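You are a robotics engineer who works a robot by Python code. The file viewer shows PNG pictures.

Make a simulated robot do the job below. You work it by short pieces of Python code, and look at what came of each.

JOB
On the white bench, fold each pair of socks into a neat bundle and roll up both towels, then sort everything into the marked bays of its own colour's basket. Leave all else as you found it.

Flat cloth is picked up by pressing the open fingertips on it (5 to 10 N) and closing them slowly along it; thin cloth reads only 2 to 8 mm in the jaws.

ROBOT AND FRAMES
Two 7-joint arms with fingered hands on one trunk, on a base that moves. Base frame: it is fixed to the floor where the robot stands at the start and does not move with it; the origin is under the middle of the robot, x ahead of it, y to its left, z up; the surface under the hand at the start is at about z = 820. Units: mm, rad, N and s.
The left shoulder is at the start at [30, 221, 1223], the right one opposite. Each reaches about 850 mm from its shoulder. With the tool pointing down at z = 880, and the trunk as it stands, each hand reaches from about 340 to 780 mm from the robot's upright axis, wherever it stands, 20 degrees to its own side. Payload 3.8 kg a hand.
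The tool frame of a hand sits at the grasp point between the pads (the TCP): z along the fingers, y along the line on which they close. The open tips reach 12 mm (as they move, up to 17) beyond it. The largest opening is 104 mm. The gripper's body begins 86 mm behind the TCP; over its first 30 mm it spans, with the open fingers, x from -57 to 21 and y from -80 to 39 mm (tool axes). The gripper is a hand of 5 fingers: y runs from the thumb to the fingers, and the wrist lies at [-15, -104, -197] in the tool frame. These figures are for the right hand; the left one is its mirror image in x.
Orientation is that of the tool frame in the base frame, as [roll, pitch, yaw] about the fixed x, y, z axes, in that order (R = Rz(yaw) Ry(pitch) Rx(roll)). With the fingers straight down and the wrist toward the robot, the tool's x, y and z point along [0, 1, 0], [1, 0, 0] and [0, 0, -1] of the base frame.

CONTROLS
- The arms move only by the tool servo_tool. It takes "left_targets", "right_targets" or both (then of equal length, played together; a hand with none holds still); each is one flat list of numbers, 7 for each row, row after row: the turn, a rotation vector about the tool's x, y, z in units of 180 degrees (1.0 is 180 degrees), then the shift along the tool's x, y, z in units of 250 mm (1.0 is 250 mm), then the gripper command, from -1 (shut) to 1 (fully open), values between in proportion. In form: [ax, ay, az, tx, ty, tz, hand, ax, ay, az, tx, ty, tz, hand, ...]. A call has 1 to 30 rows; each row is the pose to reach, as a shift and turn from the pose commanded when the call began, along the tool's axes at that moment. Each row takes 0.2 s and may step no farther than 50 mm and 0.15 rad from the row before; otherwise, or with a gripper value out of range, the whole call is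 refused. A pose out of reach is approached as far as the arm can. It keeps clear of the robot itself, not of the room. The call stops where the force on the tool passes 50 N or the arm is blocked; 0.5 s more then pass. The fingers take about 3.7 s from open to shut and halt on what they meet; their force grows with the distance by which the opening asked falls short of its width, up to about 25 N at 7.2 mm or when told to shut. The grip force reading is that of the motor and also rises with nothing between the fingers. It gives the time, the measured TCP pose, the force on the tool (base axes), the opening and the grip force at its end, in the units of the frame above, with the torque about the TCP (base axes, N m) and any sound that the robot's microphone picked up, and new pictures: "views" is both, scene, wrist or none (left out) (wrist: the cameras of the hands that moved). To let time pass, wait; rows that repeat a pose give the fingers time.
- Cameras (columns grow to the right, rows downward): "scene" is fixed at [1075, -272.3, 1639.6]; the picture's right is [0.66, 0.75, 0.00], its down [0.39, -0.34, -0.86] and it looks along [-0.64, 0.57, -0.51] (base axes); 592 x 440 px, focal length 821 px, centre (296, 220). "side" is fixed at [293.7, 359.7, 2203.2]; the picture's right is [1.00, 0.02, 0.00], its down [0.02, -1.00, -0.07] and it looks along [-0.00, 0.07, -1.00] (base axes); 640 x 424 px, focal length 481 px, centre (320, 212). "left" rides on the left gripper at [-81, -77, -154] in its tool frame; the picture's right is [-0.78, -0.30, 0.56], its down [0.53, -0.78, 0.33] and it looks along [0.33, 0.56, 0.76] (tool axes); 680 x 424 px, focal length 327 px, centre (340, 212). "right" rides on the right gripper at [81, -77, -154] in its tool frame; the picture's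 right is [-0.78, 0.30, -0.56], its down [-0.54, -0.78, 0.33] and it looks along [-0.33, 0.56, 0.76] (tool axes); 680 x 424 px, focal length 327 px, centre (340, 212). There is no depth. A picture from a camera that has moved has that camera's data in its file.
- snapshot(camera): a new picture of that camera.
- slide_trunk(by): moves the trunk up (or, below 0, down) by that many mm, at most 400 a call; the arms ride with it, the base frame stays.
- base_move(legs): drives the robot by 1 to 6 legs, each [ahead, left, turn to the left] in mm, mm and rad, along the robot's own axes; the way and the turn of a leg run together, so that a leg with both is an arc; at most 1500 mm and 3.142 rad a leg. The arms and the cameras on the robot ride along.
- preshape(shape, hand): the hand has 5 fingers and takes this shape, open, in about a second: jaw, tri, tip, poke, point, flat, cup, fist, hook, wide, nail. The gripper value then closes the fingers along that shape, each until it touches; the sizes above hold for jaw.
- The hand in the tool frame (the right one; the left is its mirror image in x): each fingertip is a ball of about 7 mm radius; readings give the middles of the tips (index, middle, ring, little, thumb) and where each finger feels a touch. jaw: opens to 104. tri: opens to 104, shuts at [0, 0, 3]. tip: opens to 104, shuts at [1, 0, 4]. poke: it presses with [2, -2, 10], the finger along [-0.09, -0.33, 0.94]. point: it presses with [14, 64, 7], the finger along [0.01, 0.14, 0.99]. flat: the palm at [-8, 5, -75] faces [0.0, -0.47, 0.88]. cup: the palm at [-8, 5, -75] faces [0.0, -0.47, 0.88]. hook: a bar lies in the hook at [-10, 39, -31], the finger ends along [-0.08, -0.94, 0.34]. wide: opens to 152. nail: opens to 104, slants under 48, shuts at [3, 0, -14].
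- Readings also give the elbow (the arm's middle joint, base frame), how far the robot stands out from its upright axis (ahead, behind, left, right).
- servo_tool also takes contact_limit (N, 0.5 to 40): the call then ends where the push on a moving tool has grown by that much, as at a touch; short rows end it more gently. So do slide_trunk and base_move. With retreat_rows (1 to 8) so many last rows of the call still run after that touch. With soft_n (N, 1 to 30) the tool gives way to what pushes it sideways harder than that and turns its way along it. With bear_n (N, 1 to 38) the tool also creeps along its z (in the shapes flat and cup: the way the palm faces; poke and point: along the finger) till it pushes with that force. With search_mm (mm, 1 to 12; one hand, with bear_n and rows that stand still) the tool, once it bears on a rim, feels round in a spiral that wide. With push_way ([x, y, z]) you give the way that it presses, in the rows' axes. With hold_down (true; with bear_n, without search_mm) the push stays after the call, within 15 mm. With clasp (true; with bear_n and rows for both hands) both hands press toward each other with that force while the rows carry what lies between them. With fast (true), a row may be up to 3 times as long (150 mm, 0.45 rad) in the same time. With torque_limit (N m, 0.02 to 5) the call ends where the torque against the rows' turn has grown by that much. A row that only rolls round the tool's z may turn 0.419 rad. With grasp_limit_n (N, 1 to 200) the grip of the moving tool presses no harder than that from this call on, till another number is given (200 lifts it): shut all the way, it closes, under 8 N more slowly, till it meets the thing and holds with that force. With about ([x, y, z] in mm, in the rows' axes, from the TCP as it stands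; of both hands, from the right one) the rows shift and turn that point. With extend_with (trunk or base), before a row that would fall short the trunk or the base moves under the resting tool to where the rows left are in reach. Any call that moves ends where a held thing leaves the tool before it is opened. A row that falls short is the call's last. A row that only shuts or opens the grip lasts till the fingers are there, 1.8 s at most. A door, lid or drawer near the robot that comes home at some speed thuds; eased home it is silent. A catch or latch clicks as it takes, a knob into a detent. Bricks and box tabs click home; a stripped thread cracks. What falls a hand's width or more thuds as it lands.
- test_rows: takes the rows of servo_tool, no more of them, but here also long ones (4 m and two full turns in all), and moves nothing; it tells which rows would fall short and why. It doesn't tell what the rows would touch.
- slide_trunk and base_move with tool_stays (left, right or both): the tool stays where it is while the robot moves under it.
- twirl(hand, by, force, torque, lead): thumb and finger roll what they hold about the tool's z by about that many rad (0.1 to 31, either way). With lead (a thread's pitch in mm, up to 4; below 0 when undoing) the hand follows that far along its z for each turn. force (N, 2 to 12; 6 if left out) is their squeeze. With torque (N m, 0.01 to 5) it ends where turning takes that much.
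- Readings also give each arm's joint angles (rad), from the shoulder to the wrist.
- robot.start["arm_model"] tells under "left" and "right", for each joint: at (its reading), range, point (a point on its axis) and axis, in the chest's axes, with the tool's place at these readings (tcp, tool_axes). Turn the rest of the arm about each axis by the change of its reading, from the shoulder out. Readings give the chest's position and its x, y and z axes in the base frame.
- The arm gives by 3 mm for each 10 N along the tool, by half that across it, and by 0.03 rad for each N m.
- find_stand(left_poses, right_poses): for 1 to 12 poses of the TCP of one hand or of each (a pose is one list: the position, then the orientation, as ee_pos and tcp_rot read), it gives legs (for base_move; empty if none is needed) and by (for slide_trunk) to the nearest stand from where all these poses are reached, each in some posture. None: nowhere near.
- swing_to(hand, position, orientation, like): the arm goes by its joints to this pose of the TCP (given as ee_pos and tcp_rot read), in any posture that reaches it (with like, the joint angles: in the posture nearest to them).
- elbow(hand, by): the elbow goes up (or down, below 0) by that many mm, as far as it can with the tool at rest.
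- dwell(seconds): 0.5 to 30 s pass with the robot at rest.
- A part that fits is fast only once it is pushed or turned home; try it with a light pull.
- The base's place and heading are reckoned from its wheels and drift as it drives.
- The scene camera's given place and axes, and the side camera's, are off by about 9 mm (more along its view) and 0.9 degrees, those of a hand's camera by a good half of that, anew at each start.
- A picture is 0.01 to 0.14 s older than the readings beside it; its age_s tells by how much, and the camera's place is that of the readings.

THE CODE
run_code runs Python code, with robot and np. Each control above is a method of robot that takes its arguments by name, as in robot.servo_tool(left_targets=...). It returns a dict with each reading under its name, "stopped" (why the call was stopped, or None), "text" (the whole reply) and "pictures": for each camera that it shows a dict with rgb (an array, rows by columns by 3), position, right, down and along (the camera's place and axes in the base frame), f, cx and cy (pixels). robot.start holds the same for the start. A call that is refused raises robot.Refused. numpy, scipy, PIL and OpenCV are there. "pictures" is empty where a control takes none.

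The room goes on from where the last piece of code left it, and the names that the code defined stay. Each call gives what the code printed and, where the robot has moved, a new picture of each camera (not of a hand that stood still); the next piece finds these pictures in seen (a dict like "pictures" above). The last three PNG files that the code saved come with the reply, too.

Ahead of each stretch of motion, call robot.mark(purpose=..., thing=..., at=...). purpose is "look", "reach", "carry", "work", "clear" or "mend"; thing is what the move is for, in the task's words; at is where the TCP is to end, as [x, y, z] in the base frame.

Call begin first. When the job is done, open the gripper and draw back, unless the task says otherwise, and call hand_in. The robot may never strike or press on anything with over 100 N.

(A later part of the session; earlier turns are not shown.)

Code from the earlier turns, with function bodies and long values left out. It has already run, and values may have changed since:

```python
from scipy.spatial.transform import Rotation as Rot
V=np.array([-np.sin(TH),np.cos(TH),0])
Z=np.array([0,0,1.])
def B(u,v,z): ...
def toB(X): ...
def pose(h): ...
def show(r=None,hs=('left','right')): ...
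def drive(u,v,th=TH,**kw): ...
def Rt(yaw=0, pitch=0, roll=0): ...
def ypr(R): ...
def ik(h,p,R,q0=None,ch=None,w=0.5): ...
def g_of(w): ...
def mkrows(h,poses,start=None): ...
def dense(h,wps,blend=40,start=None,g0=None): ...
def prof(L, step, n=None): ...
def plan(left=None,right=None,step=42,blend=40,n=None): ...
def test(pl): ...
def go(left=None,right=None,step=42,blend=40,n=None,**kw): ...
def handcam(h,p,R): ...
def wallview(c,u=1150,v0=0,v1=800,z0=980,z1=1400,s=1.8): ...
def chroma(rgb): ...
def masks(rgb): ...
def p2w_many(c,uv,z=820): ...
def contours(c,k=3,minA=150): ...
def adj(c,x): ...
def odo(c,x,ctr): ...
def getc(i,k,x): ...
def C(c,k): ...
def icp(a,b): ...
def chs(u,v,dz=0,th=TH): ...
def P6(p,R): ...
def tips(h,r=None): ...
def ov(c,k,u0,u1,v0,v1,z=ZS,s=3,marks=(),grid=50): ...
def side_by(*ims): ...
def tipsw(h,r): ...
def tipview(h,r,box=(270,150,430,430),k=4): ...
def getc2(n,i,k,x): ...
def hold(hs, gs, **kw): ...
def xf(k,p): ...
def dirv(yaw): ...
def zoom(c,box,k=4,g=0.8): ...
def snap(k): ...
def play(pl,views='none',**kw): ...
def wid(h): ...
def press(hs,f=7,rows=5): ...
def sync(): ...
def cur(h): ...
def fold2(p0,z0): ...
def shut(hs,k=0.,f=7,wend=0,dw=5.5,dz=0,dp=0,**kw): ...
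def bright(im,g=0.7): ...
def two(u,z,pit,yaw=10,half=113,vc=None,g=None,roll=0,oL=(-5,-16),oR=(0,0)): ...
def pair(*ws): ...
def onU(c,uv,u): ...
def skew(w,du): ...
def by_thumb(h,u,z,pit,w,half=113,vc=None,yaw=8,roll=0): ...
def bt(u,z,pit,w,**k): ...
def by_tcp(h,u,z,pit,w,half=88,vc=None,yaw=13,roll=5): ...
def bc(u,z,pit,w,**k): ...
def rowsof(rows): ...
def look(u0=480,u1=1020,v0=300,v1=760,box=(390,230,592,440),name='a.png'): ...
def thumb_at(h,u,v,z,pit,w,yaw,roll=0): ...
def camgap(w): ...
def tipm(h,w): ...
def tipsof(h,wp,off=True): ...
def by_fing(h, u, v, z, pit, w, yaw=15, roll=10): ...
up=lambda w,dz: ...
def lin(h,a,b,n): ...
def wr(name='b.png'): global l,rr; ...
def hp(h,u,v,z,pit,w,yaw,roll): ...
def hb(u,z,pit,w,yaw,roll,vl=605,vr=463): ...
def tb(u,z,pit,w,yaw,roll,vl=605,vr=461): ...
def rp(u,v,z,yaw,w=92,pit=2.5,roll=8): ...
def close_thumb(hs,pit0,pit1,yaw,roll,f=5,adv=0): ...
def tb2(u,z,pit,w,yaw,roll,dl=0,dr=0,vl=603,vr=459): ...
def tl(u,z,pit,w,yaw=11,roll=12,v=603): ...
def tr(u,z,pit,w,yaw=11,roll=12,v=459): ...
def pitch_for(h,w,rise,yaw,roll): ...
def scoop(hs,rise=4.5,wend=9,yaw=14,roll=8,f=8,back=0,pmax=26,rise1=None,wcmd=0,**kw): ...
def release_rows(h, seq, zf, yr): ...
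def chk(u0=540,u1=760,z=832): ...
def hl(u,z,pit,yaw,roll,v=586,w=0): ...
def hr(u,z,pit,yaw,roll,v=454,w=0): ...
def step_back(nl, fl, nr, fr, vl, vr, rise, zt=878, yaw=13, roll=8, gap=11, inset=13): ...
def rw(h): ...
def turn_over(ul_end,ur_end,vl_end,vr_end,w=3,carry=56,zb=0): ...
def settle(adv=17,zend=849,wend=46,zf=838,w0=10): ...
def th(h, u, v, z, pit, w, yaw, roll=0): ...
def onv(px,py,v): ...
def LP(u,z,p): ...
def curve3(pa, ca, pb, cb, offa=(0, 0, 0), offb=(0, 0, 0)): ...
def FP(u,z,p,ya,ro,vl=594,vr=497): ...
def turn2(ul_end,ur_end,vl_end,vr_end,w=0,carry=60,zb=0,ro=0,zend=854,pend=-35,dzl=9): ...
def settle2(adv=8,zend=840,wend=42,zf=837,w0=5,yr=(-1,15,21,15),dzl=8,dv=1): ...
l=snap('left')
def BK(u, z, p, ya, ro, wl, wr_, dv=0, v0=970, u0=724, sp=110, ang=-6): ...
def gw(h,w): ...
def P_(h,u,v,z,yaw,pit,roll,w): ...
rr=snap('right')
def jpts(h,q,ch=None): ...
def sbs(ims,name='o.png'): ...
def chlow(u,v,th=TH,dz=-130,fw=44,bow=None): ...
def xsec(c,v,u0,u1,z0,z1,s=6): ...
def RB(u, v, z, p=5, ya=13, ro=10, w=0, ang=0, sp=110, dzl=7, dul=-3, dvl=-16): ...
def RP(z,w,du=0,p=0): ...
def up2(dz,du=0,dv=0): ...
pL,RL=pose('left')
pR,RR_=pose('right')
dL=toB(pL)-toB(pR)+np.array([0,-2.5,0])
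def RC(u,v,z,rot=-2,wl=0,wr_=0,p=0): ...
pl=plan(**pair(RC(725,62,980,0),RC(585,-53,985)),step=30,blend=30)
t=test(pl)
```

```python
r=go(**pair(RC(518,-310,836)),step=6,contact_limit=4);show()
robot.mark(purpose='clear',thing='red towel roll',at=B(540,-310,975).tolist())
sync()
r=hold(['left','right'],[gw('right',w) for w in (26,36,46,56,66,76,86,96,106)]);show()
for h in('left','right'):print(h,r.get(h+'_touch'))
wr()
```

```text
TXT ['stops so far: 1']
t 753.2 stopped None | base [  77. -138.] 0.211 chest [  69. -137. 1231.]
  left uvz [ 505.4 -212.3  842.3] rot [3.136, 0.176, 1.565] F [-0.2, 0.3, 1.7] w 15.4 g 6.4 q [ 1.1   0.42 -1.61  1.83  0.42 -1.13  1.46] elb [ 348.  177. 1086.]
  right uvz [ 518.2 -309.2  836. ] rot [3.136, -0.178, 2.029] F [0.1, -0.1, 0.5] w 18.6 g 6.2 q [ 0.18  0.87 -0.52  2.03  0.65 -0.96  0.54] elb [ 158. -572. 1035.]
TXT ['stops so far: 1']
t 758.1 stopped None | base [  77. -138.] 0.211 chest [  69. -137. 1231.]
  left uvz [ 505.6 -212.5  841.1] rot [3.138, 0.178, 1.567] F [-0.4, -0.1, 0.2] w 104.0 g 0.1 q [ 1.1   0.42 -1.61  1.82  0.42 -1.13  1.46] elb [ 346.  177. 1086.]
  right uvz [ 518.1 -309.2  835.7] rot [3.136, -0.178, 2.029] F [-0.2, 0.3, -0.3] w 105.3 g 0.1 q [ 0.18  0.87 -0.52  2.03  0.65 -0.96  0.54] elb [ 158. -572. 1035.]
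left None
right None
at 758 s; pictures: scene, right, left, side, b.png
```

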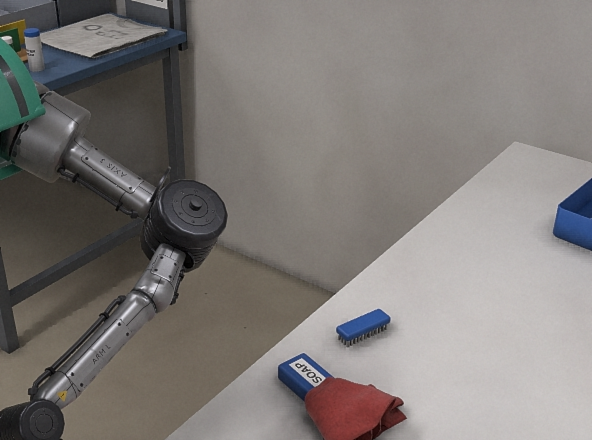

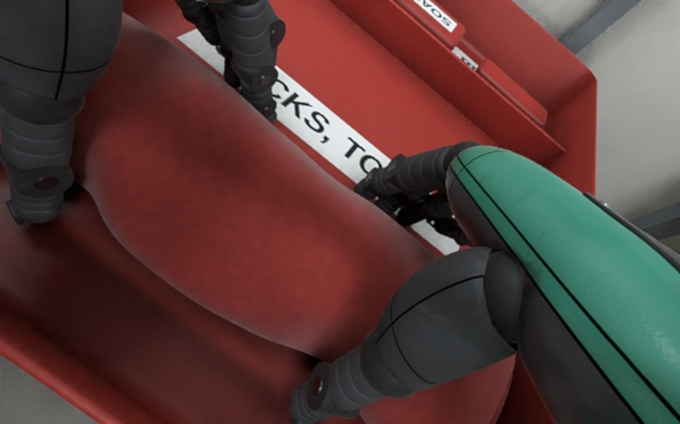

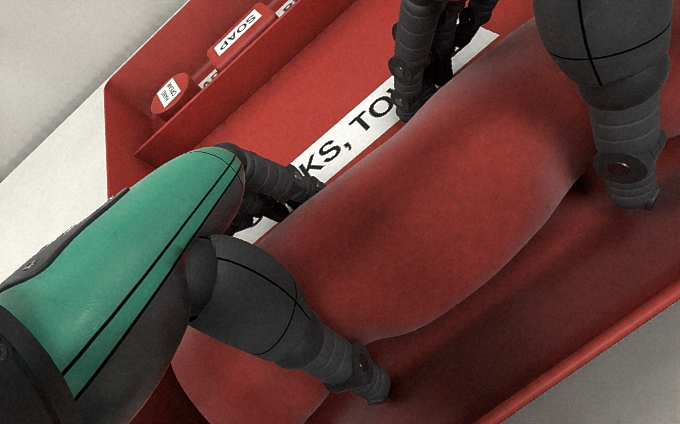

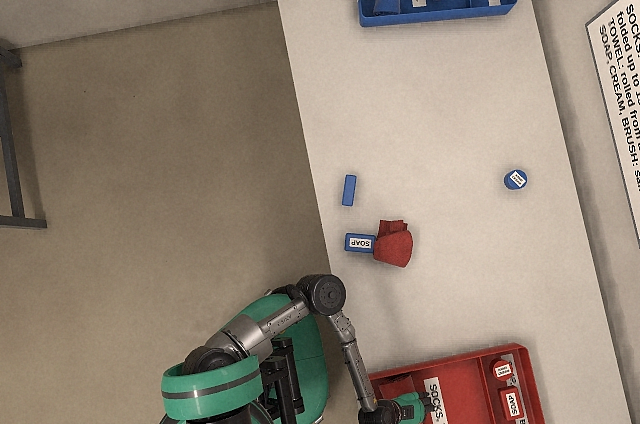

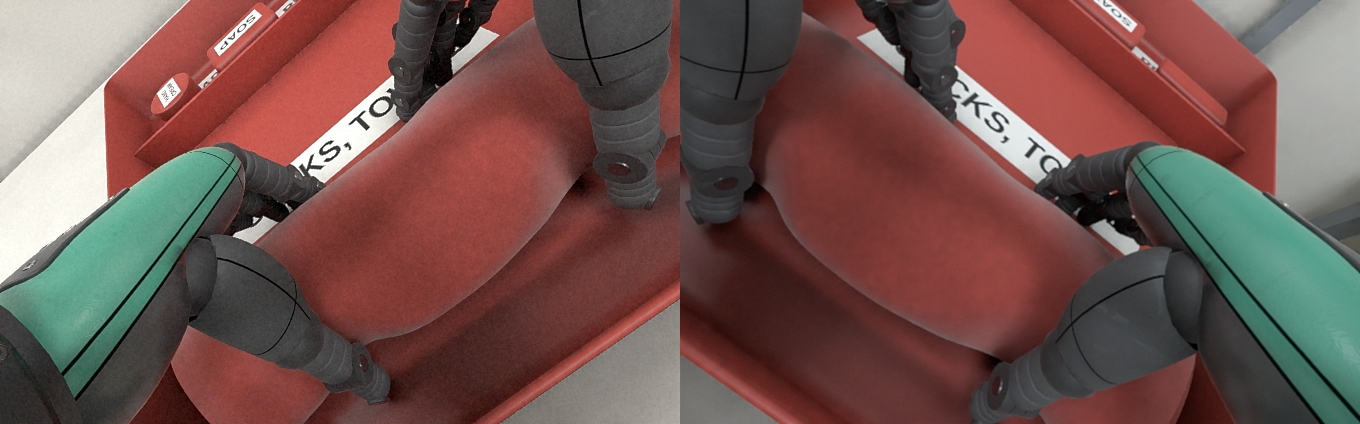

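```python
pL,RL=pose('left');pR,RR_=pose('right')
r=go(left=[(pL+Z*70,RL,gw('left',112)),(pL+B(15,40,140),RL,gw('left',120))],right=[(pR+Z*70,RR_,gw('right',112)),(pR+B(25,-10,140),RR_,gw('right',90))],step=24,blend=20);show()
wr()
sd=snap('side');sc=snap('scene')
sbs([ov(sd,'side',420,660,140,480,z=845,s=2.5,grid=20),ov(sc,'scene',420,660,140,480,z=845,s=2.5,grid=20)])
sbs([ov(l,'left',380,780,-460,-40,z=856,s=1.8,grid=20),ov(rr,'right',380,780,-460,-40,z=850,s=1.8,grid=20)],'o2.png')
```

```text
TXT ['stops so far: 1']
t 760.2 stopped None | base [  77. -138.] 0.211 chest [  69. -137. 1231.]
  left uvz [ 520.5 -172.7  981.4] rot [3.138, 0.177, 1.56] F [-0.2, -0.1, -0.1] w 114.8 g 0.1 q [ 1.3   0.57 -1.42  2.05  0.74 -1.3   1.32] elb [ 356.  218. 1148.]
  right uvz [ 543.3 -319.5  976. ] rot [3.136, -0.176, 2.027] F [0.0, 0.2, 0.0] w 91.3 g 0.1 q [ 0.45  0.92 -0.4   2.14  0.91 -1.28  0.55] elb [ 204. -583. 1066.]
at 760 s; pictures: scene, right, left, side, b.png, o.png, o2.png
```

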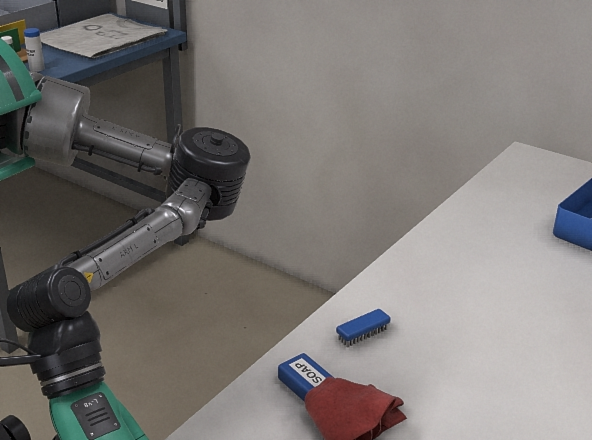

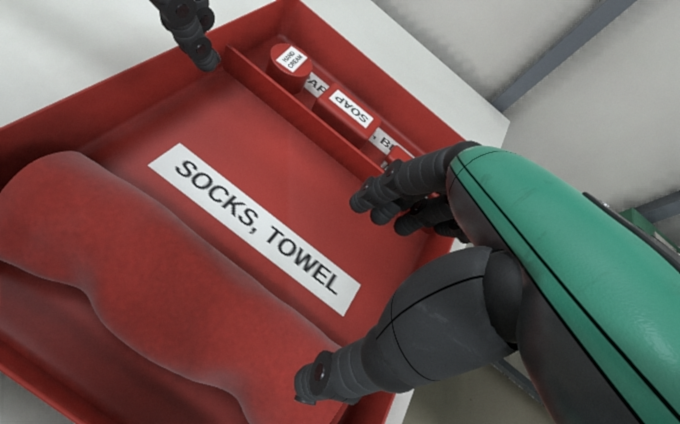

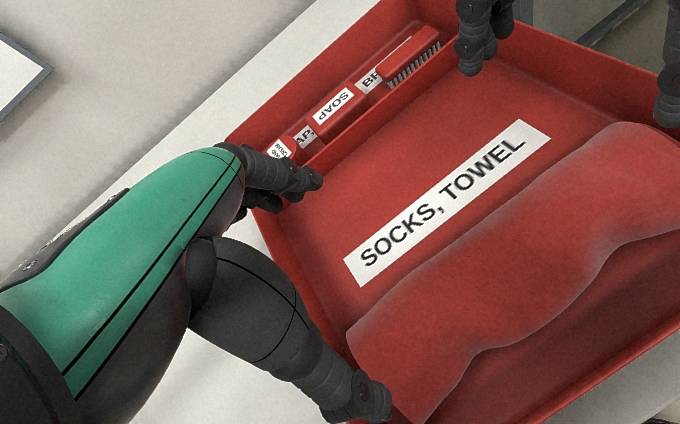

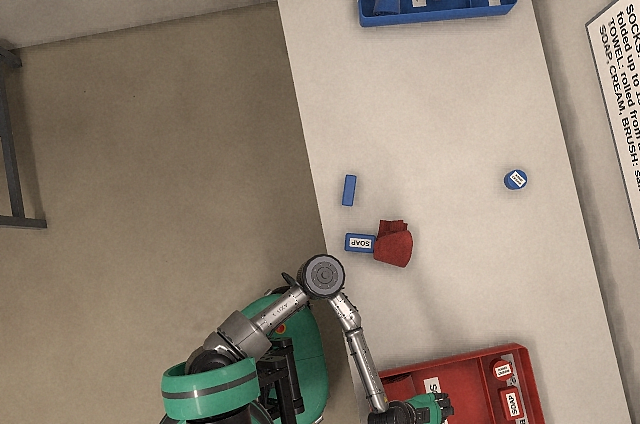

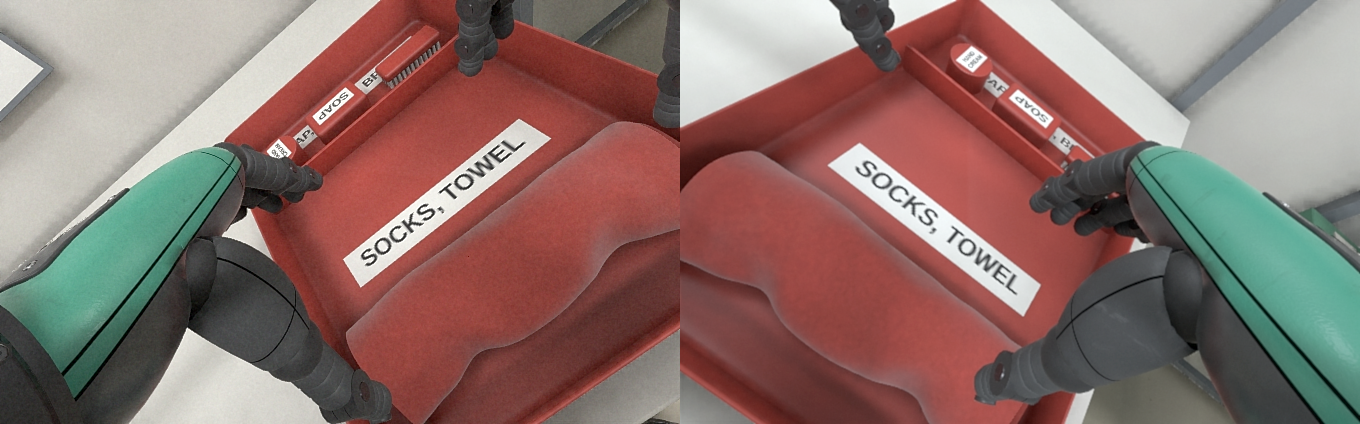

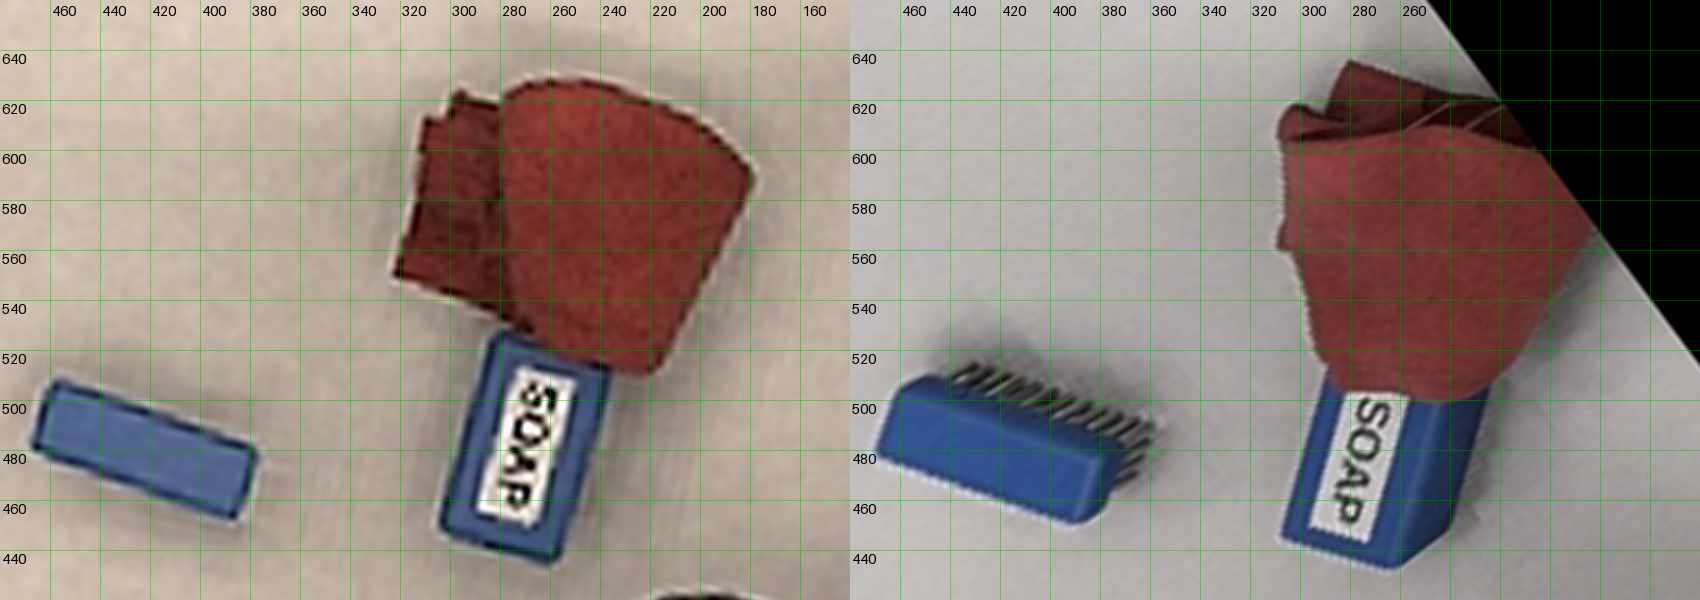

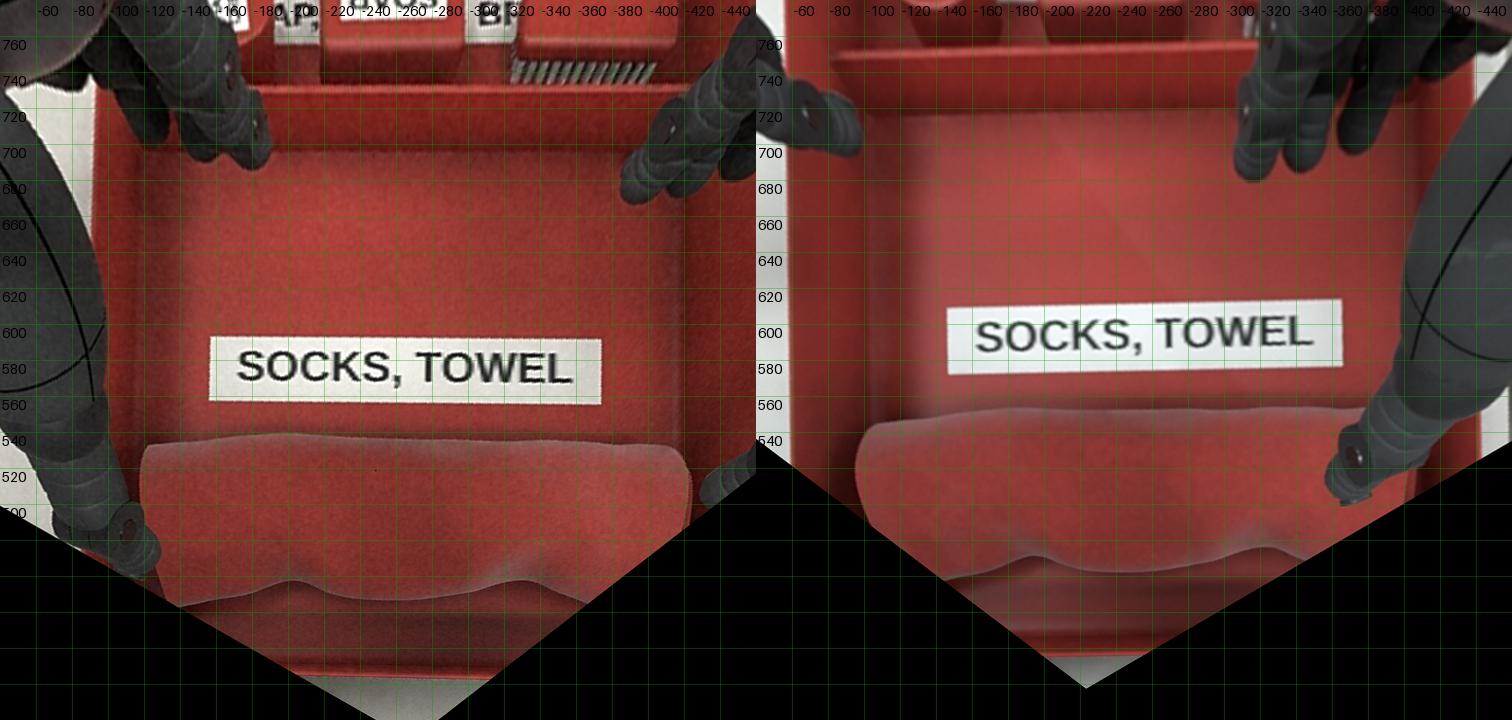

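```python
for bu,bv in [(70,300),(90,280)]:
    ch=chs(bu,bv);print(bu,bv)
    for h,tg,R in [('left',B(472,252,848),Rt(-105,11,-12)),('left',B(472,252,930),Rt(-105,11,-12)),('left',B(680,480,990),Rt(-6,11,-12)),
                   ('right',B(570,250,828),Rt(-22,0,0)),('right',B(570,250,960),Rt(-22,0,0)),('right',B(645,-200,836),Rt(-15,0,0)),('right',B(645,-200,960),Rt(-15,0,0))]:
        q,e=ik(h,tg,R,ch=ch);print('  ',h,np.round(toB(tg)),np.round(q,2).tolist(),round(e,1),np.round(jpts(h,q,ch)[3]).tolist())
```

```text
70 300
   left [472. 252. 848.] [0.95, 0.36, -1.18, 1.3, 1.77, -1.25, -1.12] 0.0 [326.0, 598.0, 1057.0]
   left [472. 252. 930.] [1.05, 0.41, -1.14, 1.46, 1.82, -1.31, -0.95] 0.0 [339.0, 614.0, 1084.0]
   left [680. 480. 990.] [1.29, 0.96, -1.34, 1.7, 0.94, -0.77, 0.86] 0.0 [283.0, 745.0, 1171.0]
   right [570. 250. 828.] [0.58, 0.27, -0.91, 1.66, -0.05, -1.57, 1.25] 0.0 [258.0, 24.0, 987.0]
   right [570. 250. 960.] [0.84, 0.32, -0.93, 1.85, 0.19, -1.87, 1.25] 0.0 [314.0, 9.0, 1038.0]
   right [ 645. -200.  836.] [0.56, 0.89, -0.41, 1.17, 0.81, -0.87, 0.25] 0.0 [217.0, -141.0, 1072.0]
   right [ 645. -200.  960.] [0.65, 1.01, -0.34, 1.37, 0.87, -1.14, 0.29] 0.0 [216.0, -163.0, 1108.0]
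90 280
   left [472. 252. 848.] [0.95, 0.47, -1.24, 1.43, 1.82, -1.2, -1.1] 0.0 [339.0, 609.0, 1063.0]
   left [472. 252. 930.] [1.0, 0.5, -1.12, 1.59, 1.81, -1.31, -0.92] 0.0 [345.0, 619.0, 1080.0]
   left [680. 480. 990.] [1.28, 1.06, -1.35, 1.79, 0.95, -0.75, 0.86] 0.0 [281.0, 742.0, 1177.0]
   right [570. 250. 828.] [0.56, 0.24, -0.95, 1.69, -0.08, -1.62, 1.28] 0.0 [274.0, 12.0, 982.0]
   right [570. 250. 960.] [0.83, 0.29, -0.97, 1.88, 0.17, -1.92, 1.3] 0.0 [333.0, 1.0, 1034.0]
   right [ 645. -200.  836.] [0.44, 0.95, -0.39, 1.34, 0.78, -0.89, 0.37] 0.0 [214.0, -171.0, 1072.0]
   right [ 645. -200.  960.] [0.54, 1.06, -0.29, 1.52, 0.87, -1.16, 0.38] 0.0 [215.0, -192.0, 1109.0]
at 760 s; pictures: none, as the robot has not moved
```

```python
robot.mark(purpose='reach',thing='blue soap',at=B(462,256,848).tolist())
r=drive(75,315);sync();show()
Rb=Rt(-105,11,-4)
pl=plan(left=[(B(490,275,960),Rt(-70,8,-6),gw('left',95)),(B(460,262,905),Rb,gw('left',84))],right=[(B(610,60,975),Rt(-10,0,0),gw('right',140))],step=42)
print([camgap((a,b)).tolist() for a,b in zip(pl['left'],pl['right'])])
t=test(pl)
if 'every row' in t['text']:
    r=play(pl);show()
wr();T=tips('left');print(np.round(T))
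sbs([ov(l,'left',400,640,140,360,z=855,s=3,grid=20,marks=[t[:2] for t in T]),ov(l,'left',400,640,140,360,z=827,s=3,grid=20)])
```

```text
t 763.3 stopped None | base [ 73. 312.] 0.216 chest [  64.  311. 1231.]
  left uvz [515.7 279.5 981.3] rot [3.138, 0.175, 1.569] F [-0.3, -0.1, 0.0] w 114.8 g 0.0 q [ 1.3   0.57 -1.42  2.05  0.74 -1.31  1.32] elb [ 347.  671. 1148.]
  right uvz [540.1 132.7 975.9] rot [3.137, -0.178, 2.038] F [-0.2, 0.0, -0.2] w 89.9 g 0.0 q [ 0.44  0.92 -0.4   2.14  0.91 -1.28  0.54] elb [ 204. -133. 1067.]
[[-31.0, 86.0, 3.0], [-46.0, 97.0, 0.0], [-59.0, 109.0, -3.0], [-72.0, 122.0, -7.0], [-82.0, 134.0, -11.0], [-92.0, 147.0, -14.0], [-100.0, 160.0, -18.0], [-107.0, 172.0, -21.0], [-113.0, 184.0, -26.0], [-117.0, 195.0, -34.0], [-122.0, 205.0, -45.0], [-125.0, 213.0, -56.0], [-127.0, 221.0, -67.0], [-128.0, 227.0, -78.0], [-128.0, 229.0, -82.0]]
TEST 15 rows: every row is in reach
left fingertips at the last pose, as now bent (base frame): [[386.0, 290.0, 918.0], [403.0, 287.0, 917.0], [420.0, 287.0, 921.0], [436.0, 293.0, 936.0], [399.0, 419.0, 895.0]]
right fingertips at the last pose, as now bent (base frame): [[636.0, 195.0, 971.0], [636.0, 178.0, 971.0], [638.0, 161.0, 975.0], [639.0, 146.0, 992.0], [531.0, 185.0, 972.0]]
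TXT ['stops so far: 1']
t 766.8 stopped None | base [ 73. 312.] 0.216 chest [  64.  312. 1232.]
  left uvz [460.3 262.4 904.8] rot [2.944, 0.07, -0.07] F [-0.3, 0.1, 0.0] w 86.2 g 0.0 q [ 1.15  0.53 -1.4   1.61  1.89 -1.02 -1.02] elb [ 338.  659. 1110.]
  right uvz [610.   61.  975.4] rot [3.142, -0.001, 1.611] F [0.2, 0.5, -0.2] w 141.2 g 0.0 q [ 0.64  0.82 -0.51  1.93  0.57 -1.49  0.77] elb [ 245. -109. 1067.]
[[442. 216. 911.]
 [458. 212. 910.]
 [473. 208. 912.]
 [490. 205. 927.]
 [472. 308. 891.]]
at 767 s; pictures: scene, right, left, side, b.png, o.png
```

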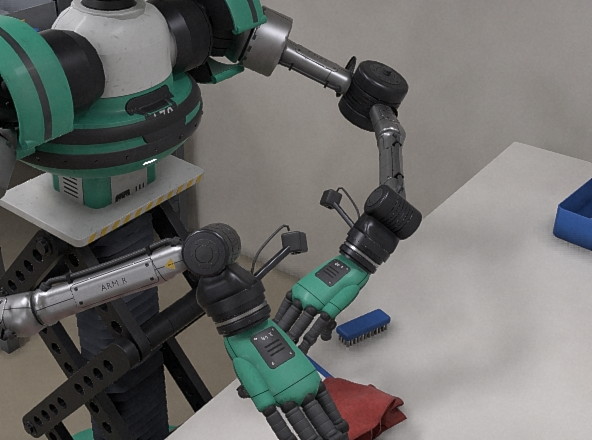

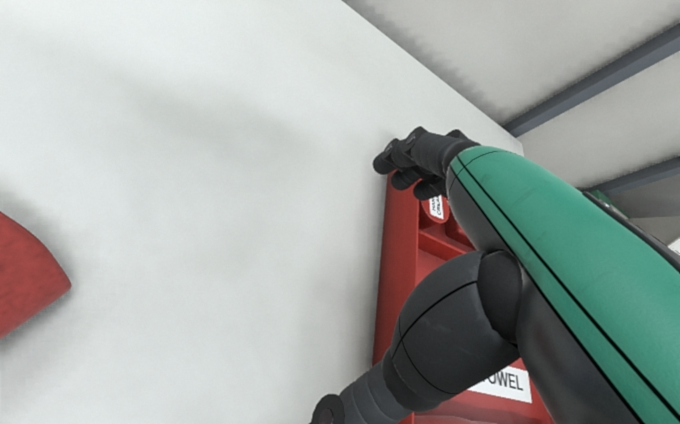

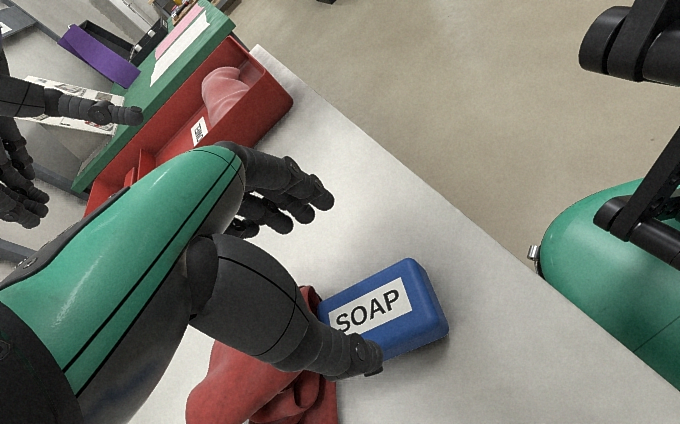

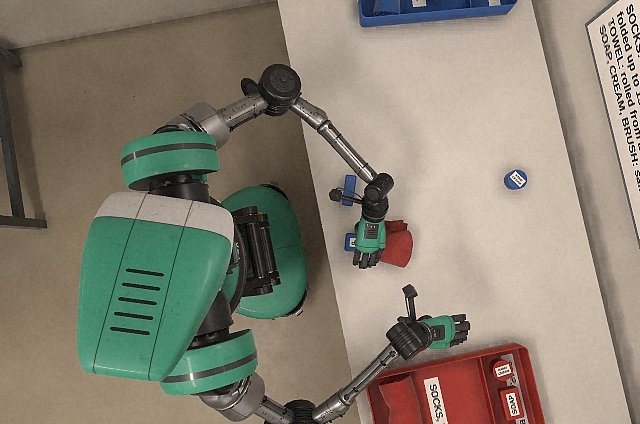

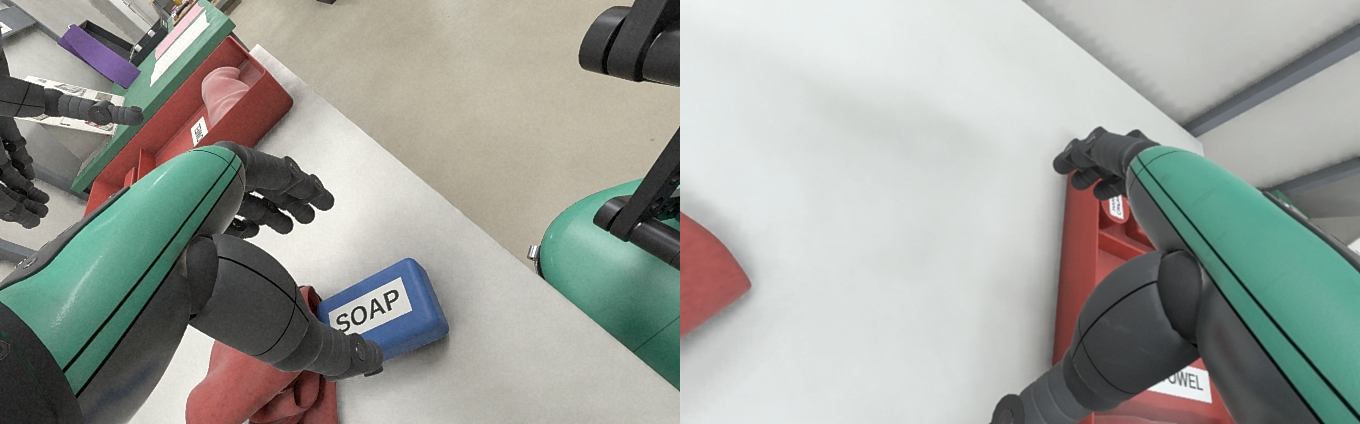

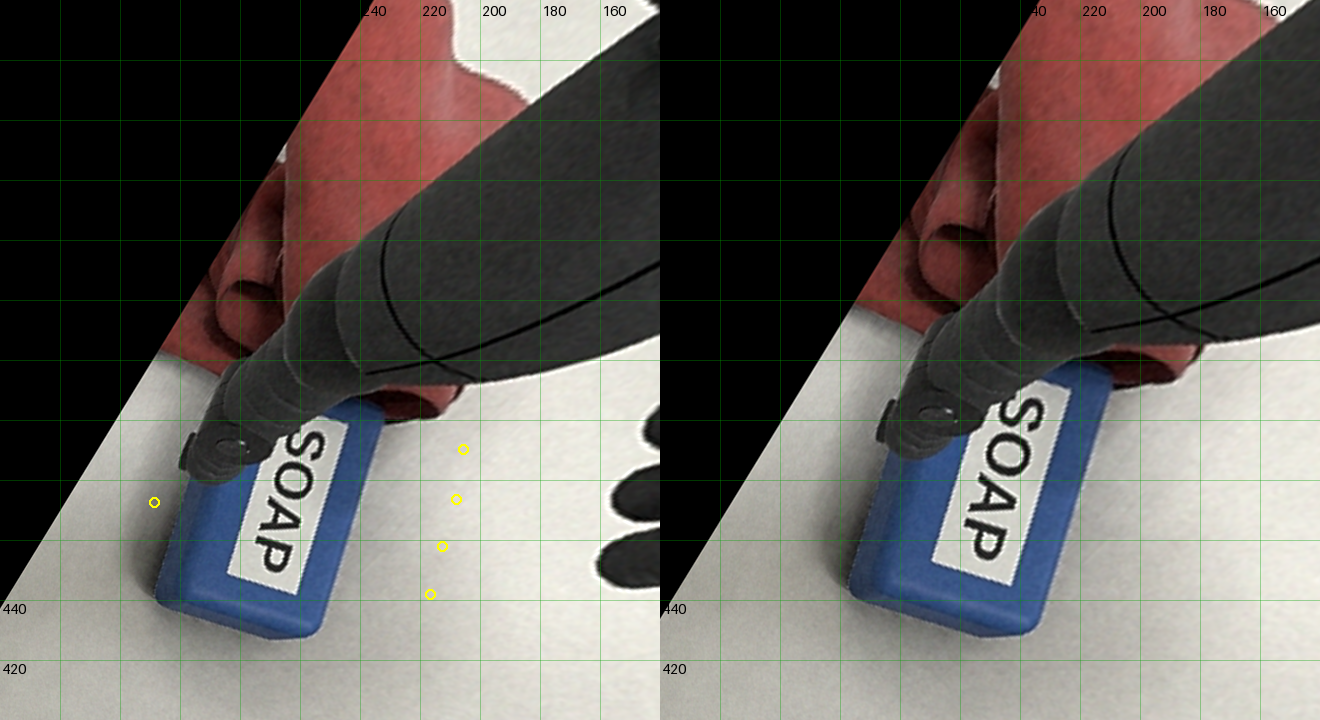

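```python
Rb=Rt(-106.5,11,-4)
r=go(left=[(B(461,267.5,880),Rb,gw('left',78))],step=16)
r=go(left=[(B(461,267.5,843),Rb,gw('left',78))],step=9,contact_limit=2.5);show(hs=['left']);print(r.get('left_touch'),np.round(tips('left')))
if pose('left')[0][2]<850:
    sync();p=pose('left')[0]
    r=play({'left':[(p-Z*0.5,Rb,gw('left',62)),(p-Z*1.0,Rb,gw('left',53)),(p-Z*1.0,Rb,-1)]},grasp_limit_n=12);show(hs=['left']);print(r.get('left_touch'),np.round(tips('left')))
wr()
```

```text
TXT ['stops so far: 1']
STOP stopped in row 6 (left hand): the force on the tool changed by as much as was asked; the commanded pose now lies on the row's line, as far along as the tool got
TXT ['stops so far: 1', "stopped in row 6 (left hand): the force on the tool changed by as much as was asked; the commanded pose now lies on the row's line, as far along as the tool got"]
t 770.4 stopped stopped in row 6 (left hand): the force on the tool changed by as much as was asked; the commanded pose now lies on the row's line, as far along as the tool got | base [ 73. 312.] 0.216 chest [  64.  312. 1230.]
  left uvz [460.8 267.3 844.7] rot [2.956, 0.072, -0.092] F [-0.6, 0.1, 0.7] w 78.7 g 0.2 q [ 1.08  0.49 -1.44  1.49  1.89 -0.99 -1.16] elb [ 333.  648. 1088.]
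[None, None, None, None, [5.5, -52.1, 11.1]] [[442. 225. 850.]
 [458. 220. 848.]
 [473. 214. 851.]
 [490. 213. 865.]
 [474. 312. 832.]]
TXT ['stops so far: 1']
t 772.0 stopped None | base [ 73. 312.] 0.216 chest [  64.  312. 1230.]
  left uvz [460.4 267.2 844. ] rot [2.944, 0.069, -0.092] F [-0.6, -0.2, -0.1] w 47.6 g 11.7 q [ 1.07  0.49 -1.44  1.49  1.9  -0.99 -1.17] elb [ 332.  648. 1087.]
[[-6.0, 25.8, 2.9], [10.5, 25.5, 3.2], [26.4, 26.2, -1.2], None, [-0.6, -27.4, 3.7]] [[445. 239. 846.]
 [461. 234. 845.]
 [477. 230. 848.]
 [493. 227. 859.]
 [468. 297. 835.]]
at 772 s; pictures: scene, left, side, b.png
```

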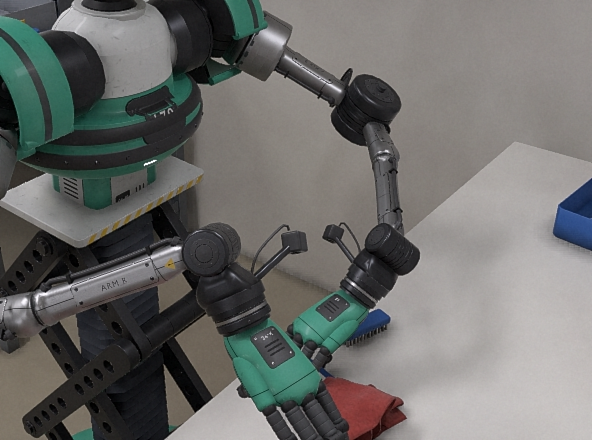

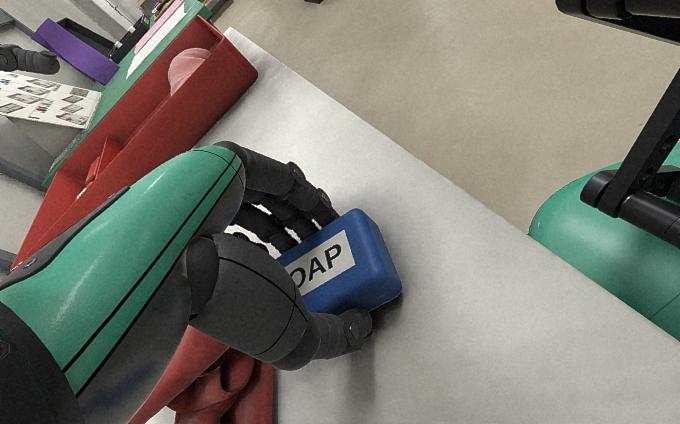

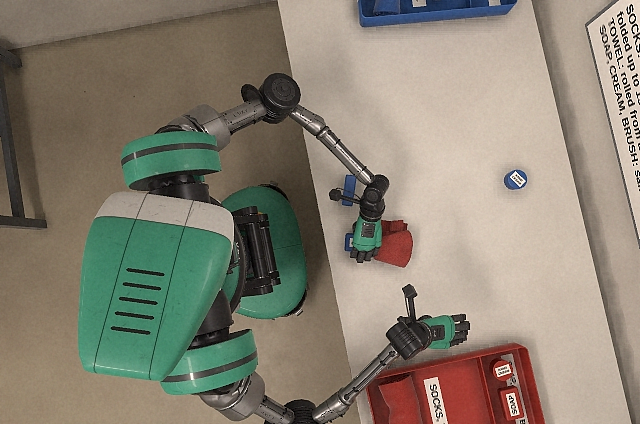

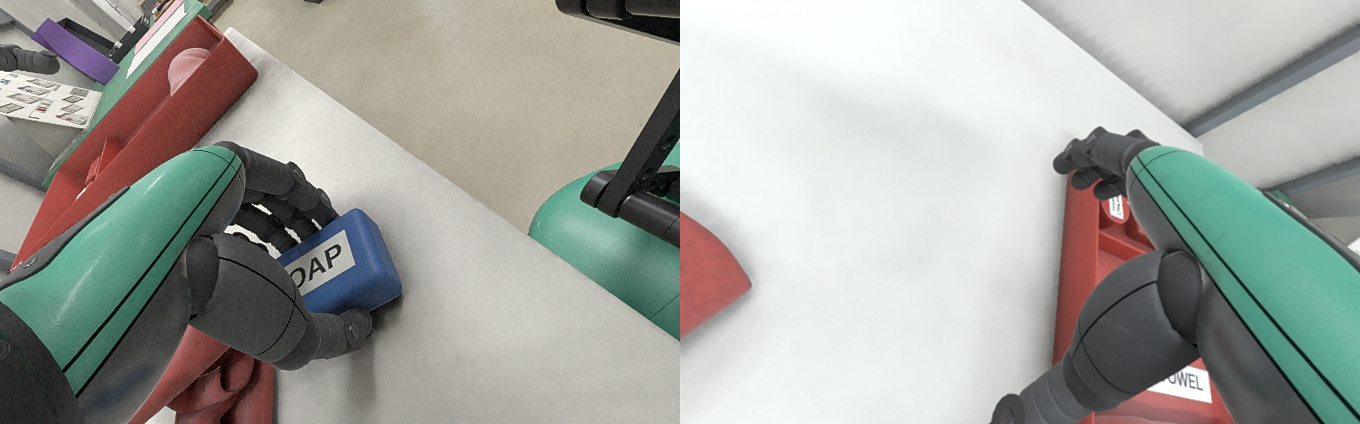

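```python
robot.mark(purpose='carry',thing='blue soap',at=B(700,540,990).tolist())
sync()
r=go(left=[(B(442,273,848),Rb,-1),(B(440,275,880),Rb,-1)],step=12,blend=8);show(hs=['left'])
robot.mark(purpose='reach',thing='red sock bundle',at=B(572,252,828).tolist())
pl=plan(left=[(B(450,320,960),Rt(-95,11,-4),-1),(B(560,470,990),Rt(-50,11,-4),-1),(B(700,545,995),Rt(-6,11,-4),-1)],right=[(B(600,120,965),Rt(-15,0,0),gw('right',148)),(B(572,250,915),Rt(-20,0,0),gw('right',148))],step=42)
print([camgap((a,b)).tolist() for a,b in zip(pl['left'],pl['right'])])
t=test(pl)
if 'every row' in t['text'] and rw('left')>40:
    r=play(pl);show()
wr();T=tips('right');print(np.round(T))
sd=snap('side')
sbs([ov(rr,'right',460,680,140,380,z=850,s=3,grid=20,marks=[t[:2] for t in T]),ov(rr,'right',460,680,140,380,z=824,s=3,grid=20,marks=[t[:2] for t in T])])
```

```text
TXT ['stops so far: 1']
t 773.6 stopped None | base [ 73. 312.] 0.216 chest [  64.  312. 1230.]
  left uvz [440.6 275.5 879.7] rot [2.953, 0.065, -0.093] F [-0.6, 0.2, -1.2] w 47.1 g 11.9 q [ 1.1   0.58 -1.42  1.66  1.86 -0.99 -1.05] elb [ 326.  672. 1100.]
[[-148.0, 244.0, -87.0], [-154.0, 245.0, -50.0], [-155.0, 246.0, -24.0], [-151.0, 247.0, -12.0], [-145.0, 246.0, -4.0], [-137.0, 245.0, 4.0], [-127.0, 242.0, 13.0], [-116.0, 239.0, 22.0], [-102.0, 232.0, 31.0], [-83.0, 220.0, 37.0], [-61.0, 204.0, 43.0], [-37.0, 188.0, 49.0], [-11.0, 172.0, 54.0], [17.0, 156.0, 60.0], [46.0, 141.0, 65.0], [60.0, 134.0, 68.0]]
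TEST 16 rows: every row is in reach
left fingertips at the last pose, as now bent (base frame): [[602.0, 676.0, 996.0], [600.0, 693.0, 995.0], [599.0, 709.0, 998.0], [595.0, 725.0, 1008.0], [539.0, 676.0, 985.0]]
right fingertips at the last pose, as now bent (base frame): [[585.0, 359.0, 924.0], [582.0, 342.0, 923.0], [580.0, 326.0, 927.0], [573.0, 310.0, 947.0], [430.0, 374.0, 924.0]]
TXT ['stops so far: 1']
t 777.3 stopped None | base [ 73. 312.] 0.216 chest [  64.  312. 1230.]
  left uvz [699.2 545.7 994.3] rot [2.951, 0.073, 1.661] F [-0.3, -0.1, -0.9] w 46.0 g 12.4 q [ 1.33  0.96 -1.34  1.63  0.94 -0.82  0.73] elb [ 282.  760. 1177.]
  right uvz [572.1 249.9 915.4] rot [3.138, -0.004, 1.433] F [0.1, 0.1, -0.3] w 147.7 g 0.0 q [ 0.69  0.35 -0.88  1.86  0.1  -1.75  1.19] elb [ 288.   14. 1011.]
[[651. 228. 928.]
 [645. 212. 927.]
 [638. 196. 930.]
 [628. 182. 951.]
 [494. 278. 928.]]
at 777 s; pictures: scene, right, left, side, b.png, o.png
```

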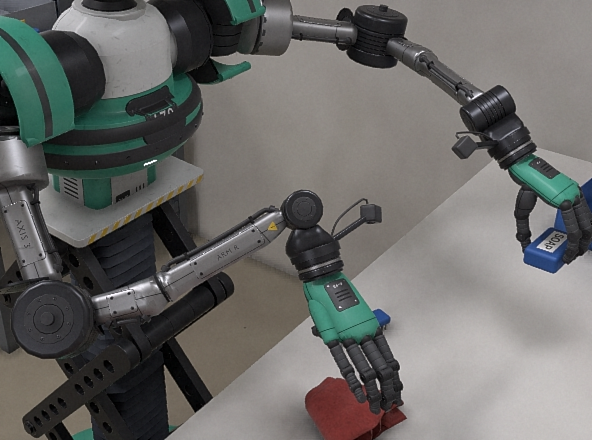

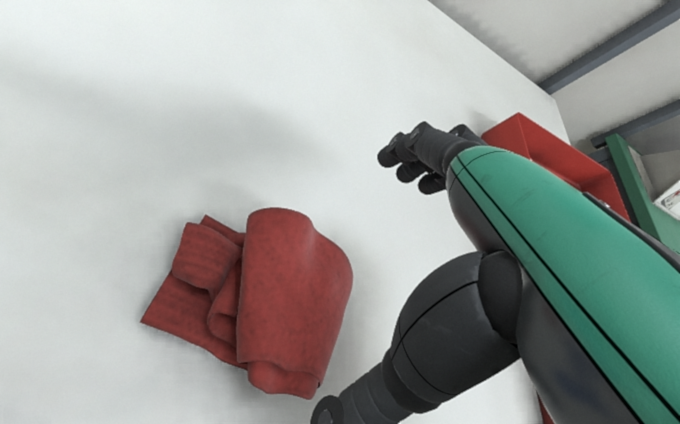

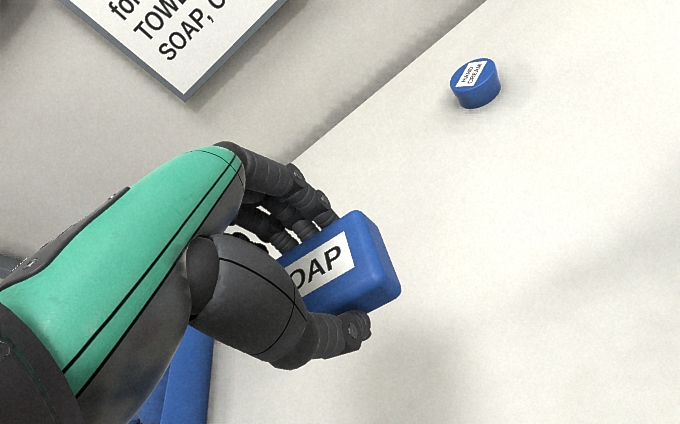

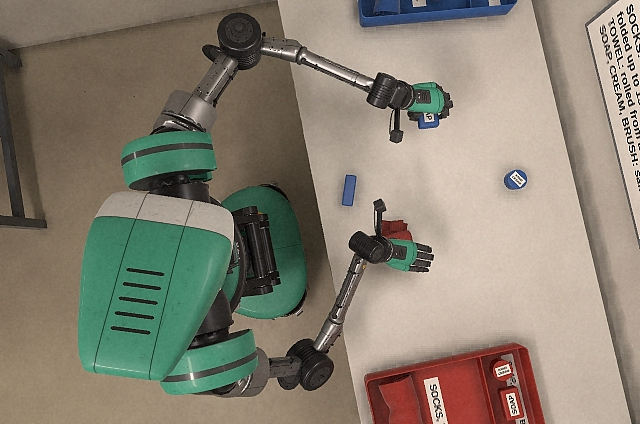

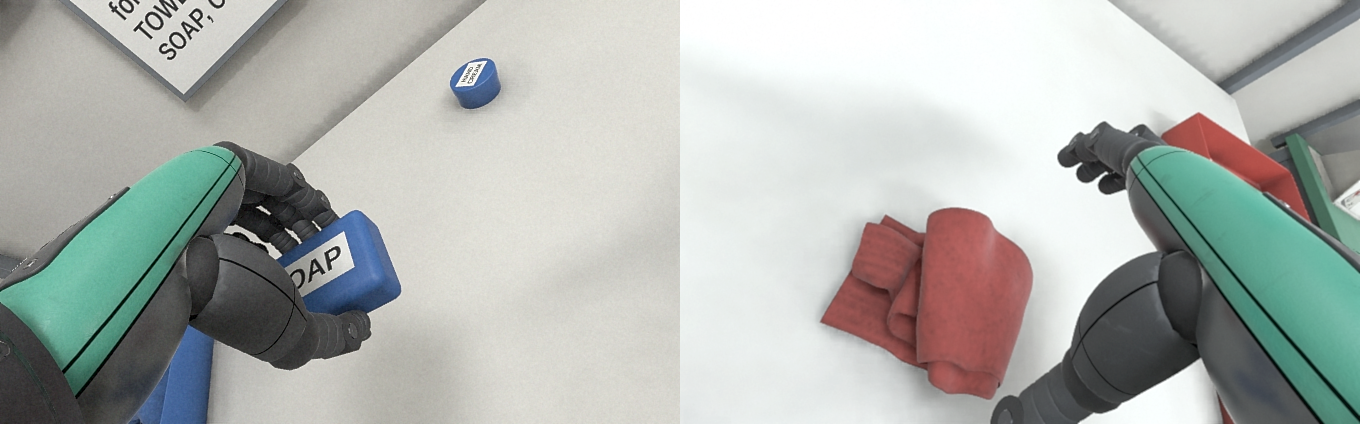

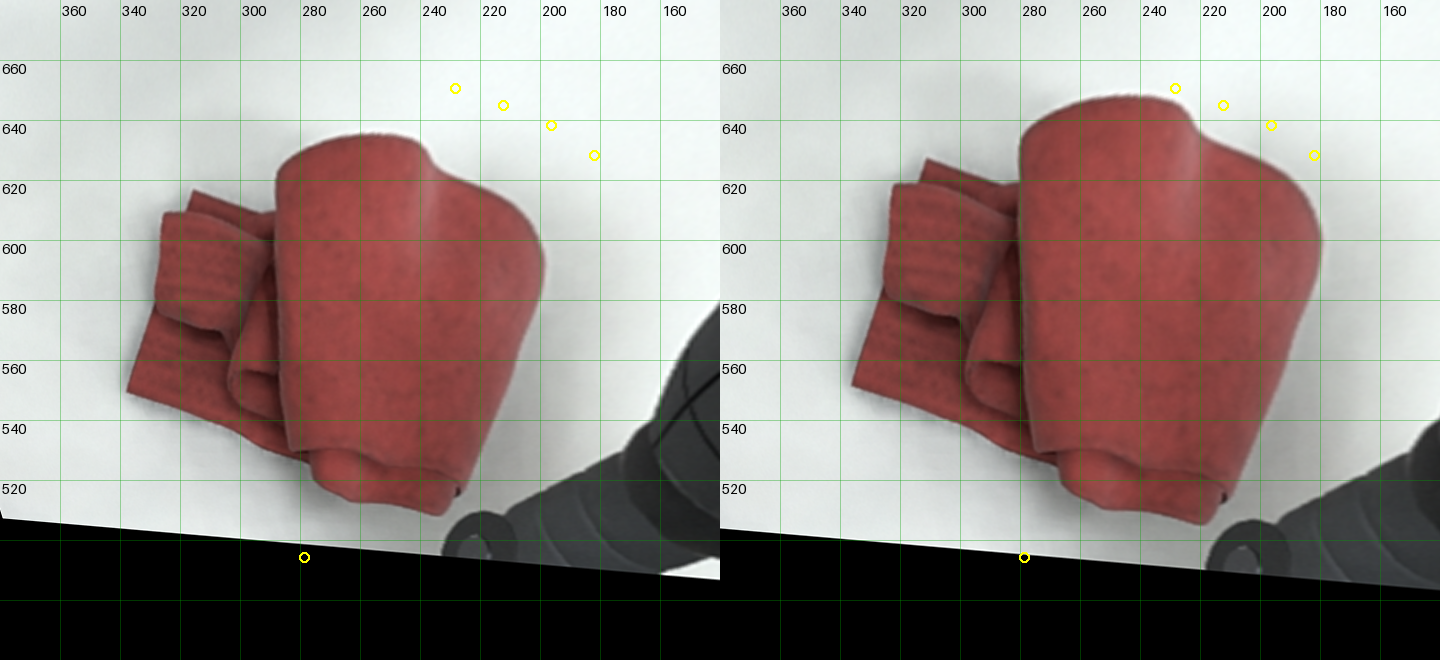

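```python
Rq=Rt(-15,0,0)
r=go(right=[(B(571,258,870),Rq,gw('right',148)),(B(571,258,824),Rq,gw('right',148))],step=22,blend=10);show(hs=['right'])
r=press(['right'],f=5,rows=4);show(hs=['right']);print(np.round(tips('right')),r.get('right_touch'))
wr()
```

```text
TXT ['stops so far: 1']
t 779.0 stopped None | base [ 73. 312.] 0.216 chest [  64.  312. 1230.]
  right uvz [570.5 258.7 823.5] rot [-3.138, 0.005, 1.519] F [0.1, 0.1, -0.2] w 147.7 g 0.1 q [ 0.6   0.36 -0.96  1.71  0.04 -1.5   1.21] elb [266.  12. 995.]
TXT ['stops so far: 1']
TXT ['stops so far: 1']
t 781.3 stopped None | base [ 73. 312.] 0.216 chest [  63.  312. 1230.]
  right uvz [570.5 258.5 811.7] rot [3.134, 0.003, 1.517] F [-1.0, -0.3, 4.4] w 148.3 g 0.1 q [ 0.59  0.36 -0.97  1.68  0.02 -1.46  1.22] elb [262.  13. 992.]
[[651. 243. 824.]
 [646. 227. 824.]
 [641. 211. 827.]
 [632. 196. 848.]
 [491. 280. 824.]] [None, [-9.9, 85.8, -5.0], None, None, [-0.5, -82.0, -6.1]]
at 781 s; pictures: scene, right, side, b.png
```

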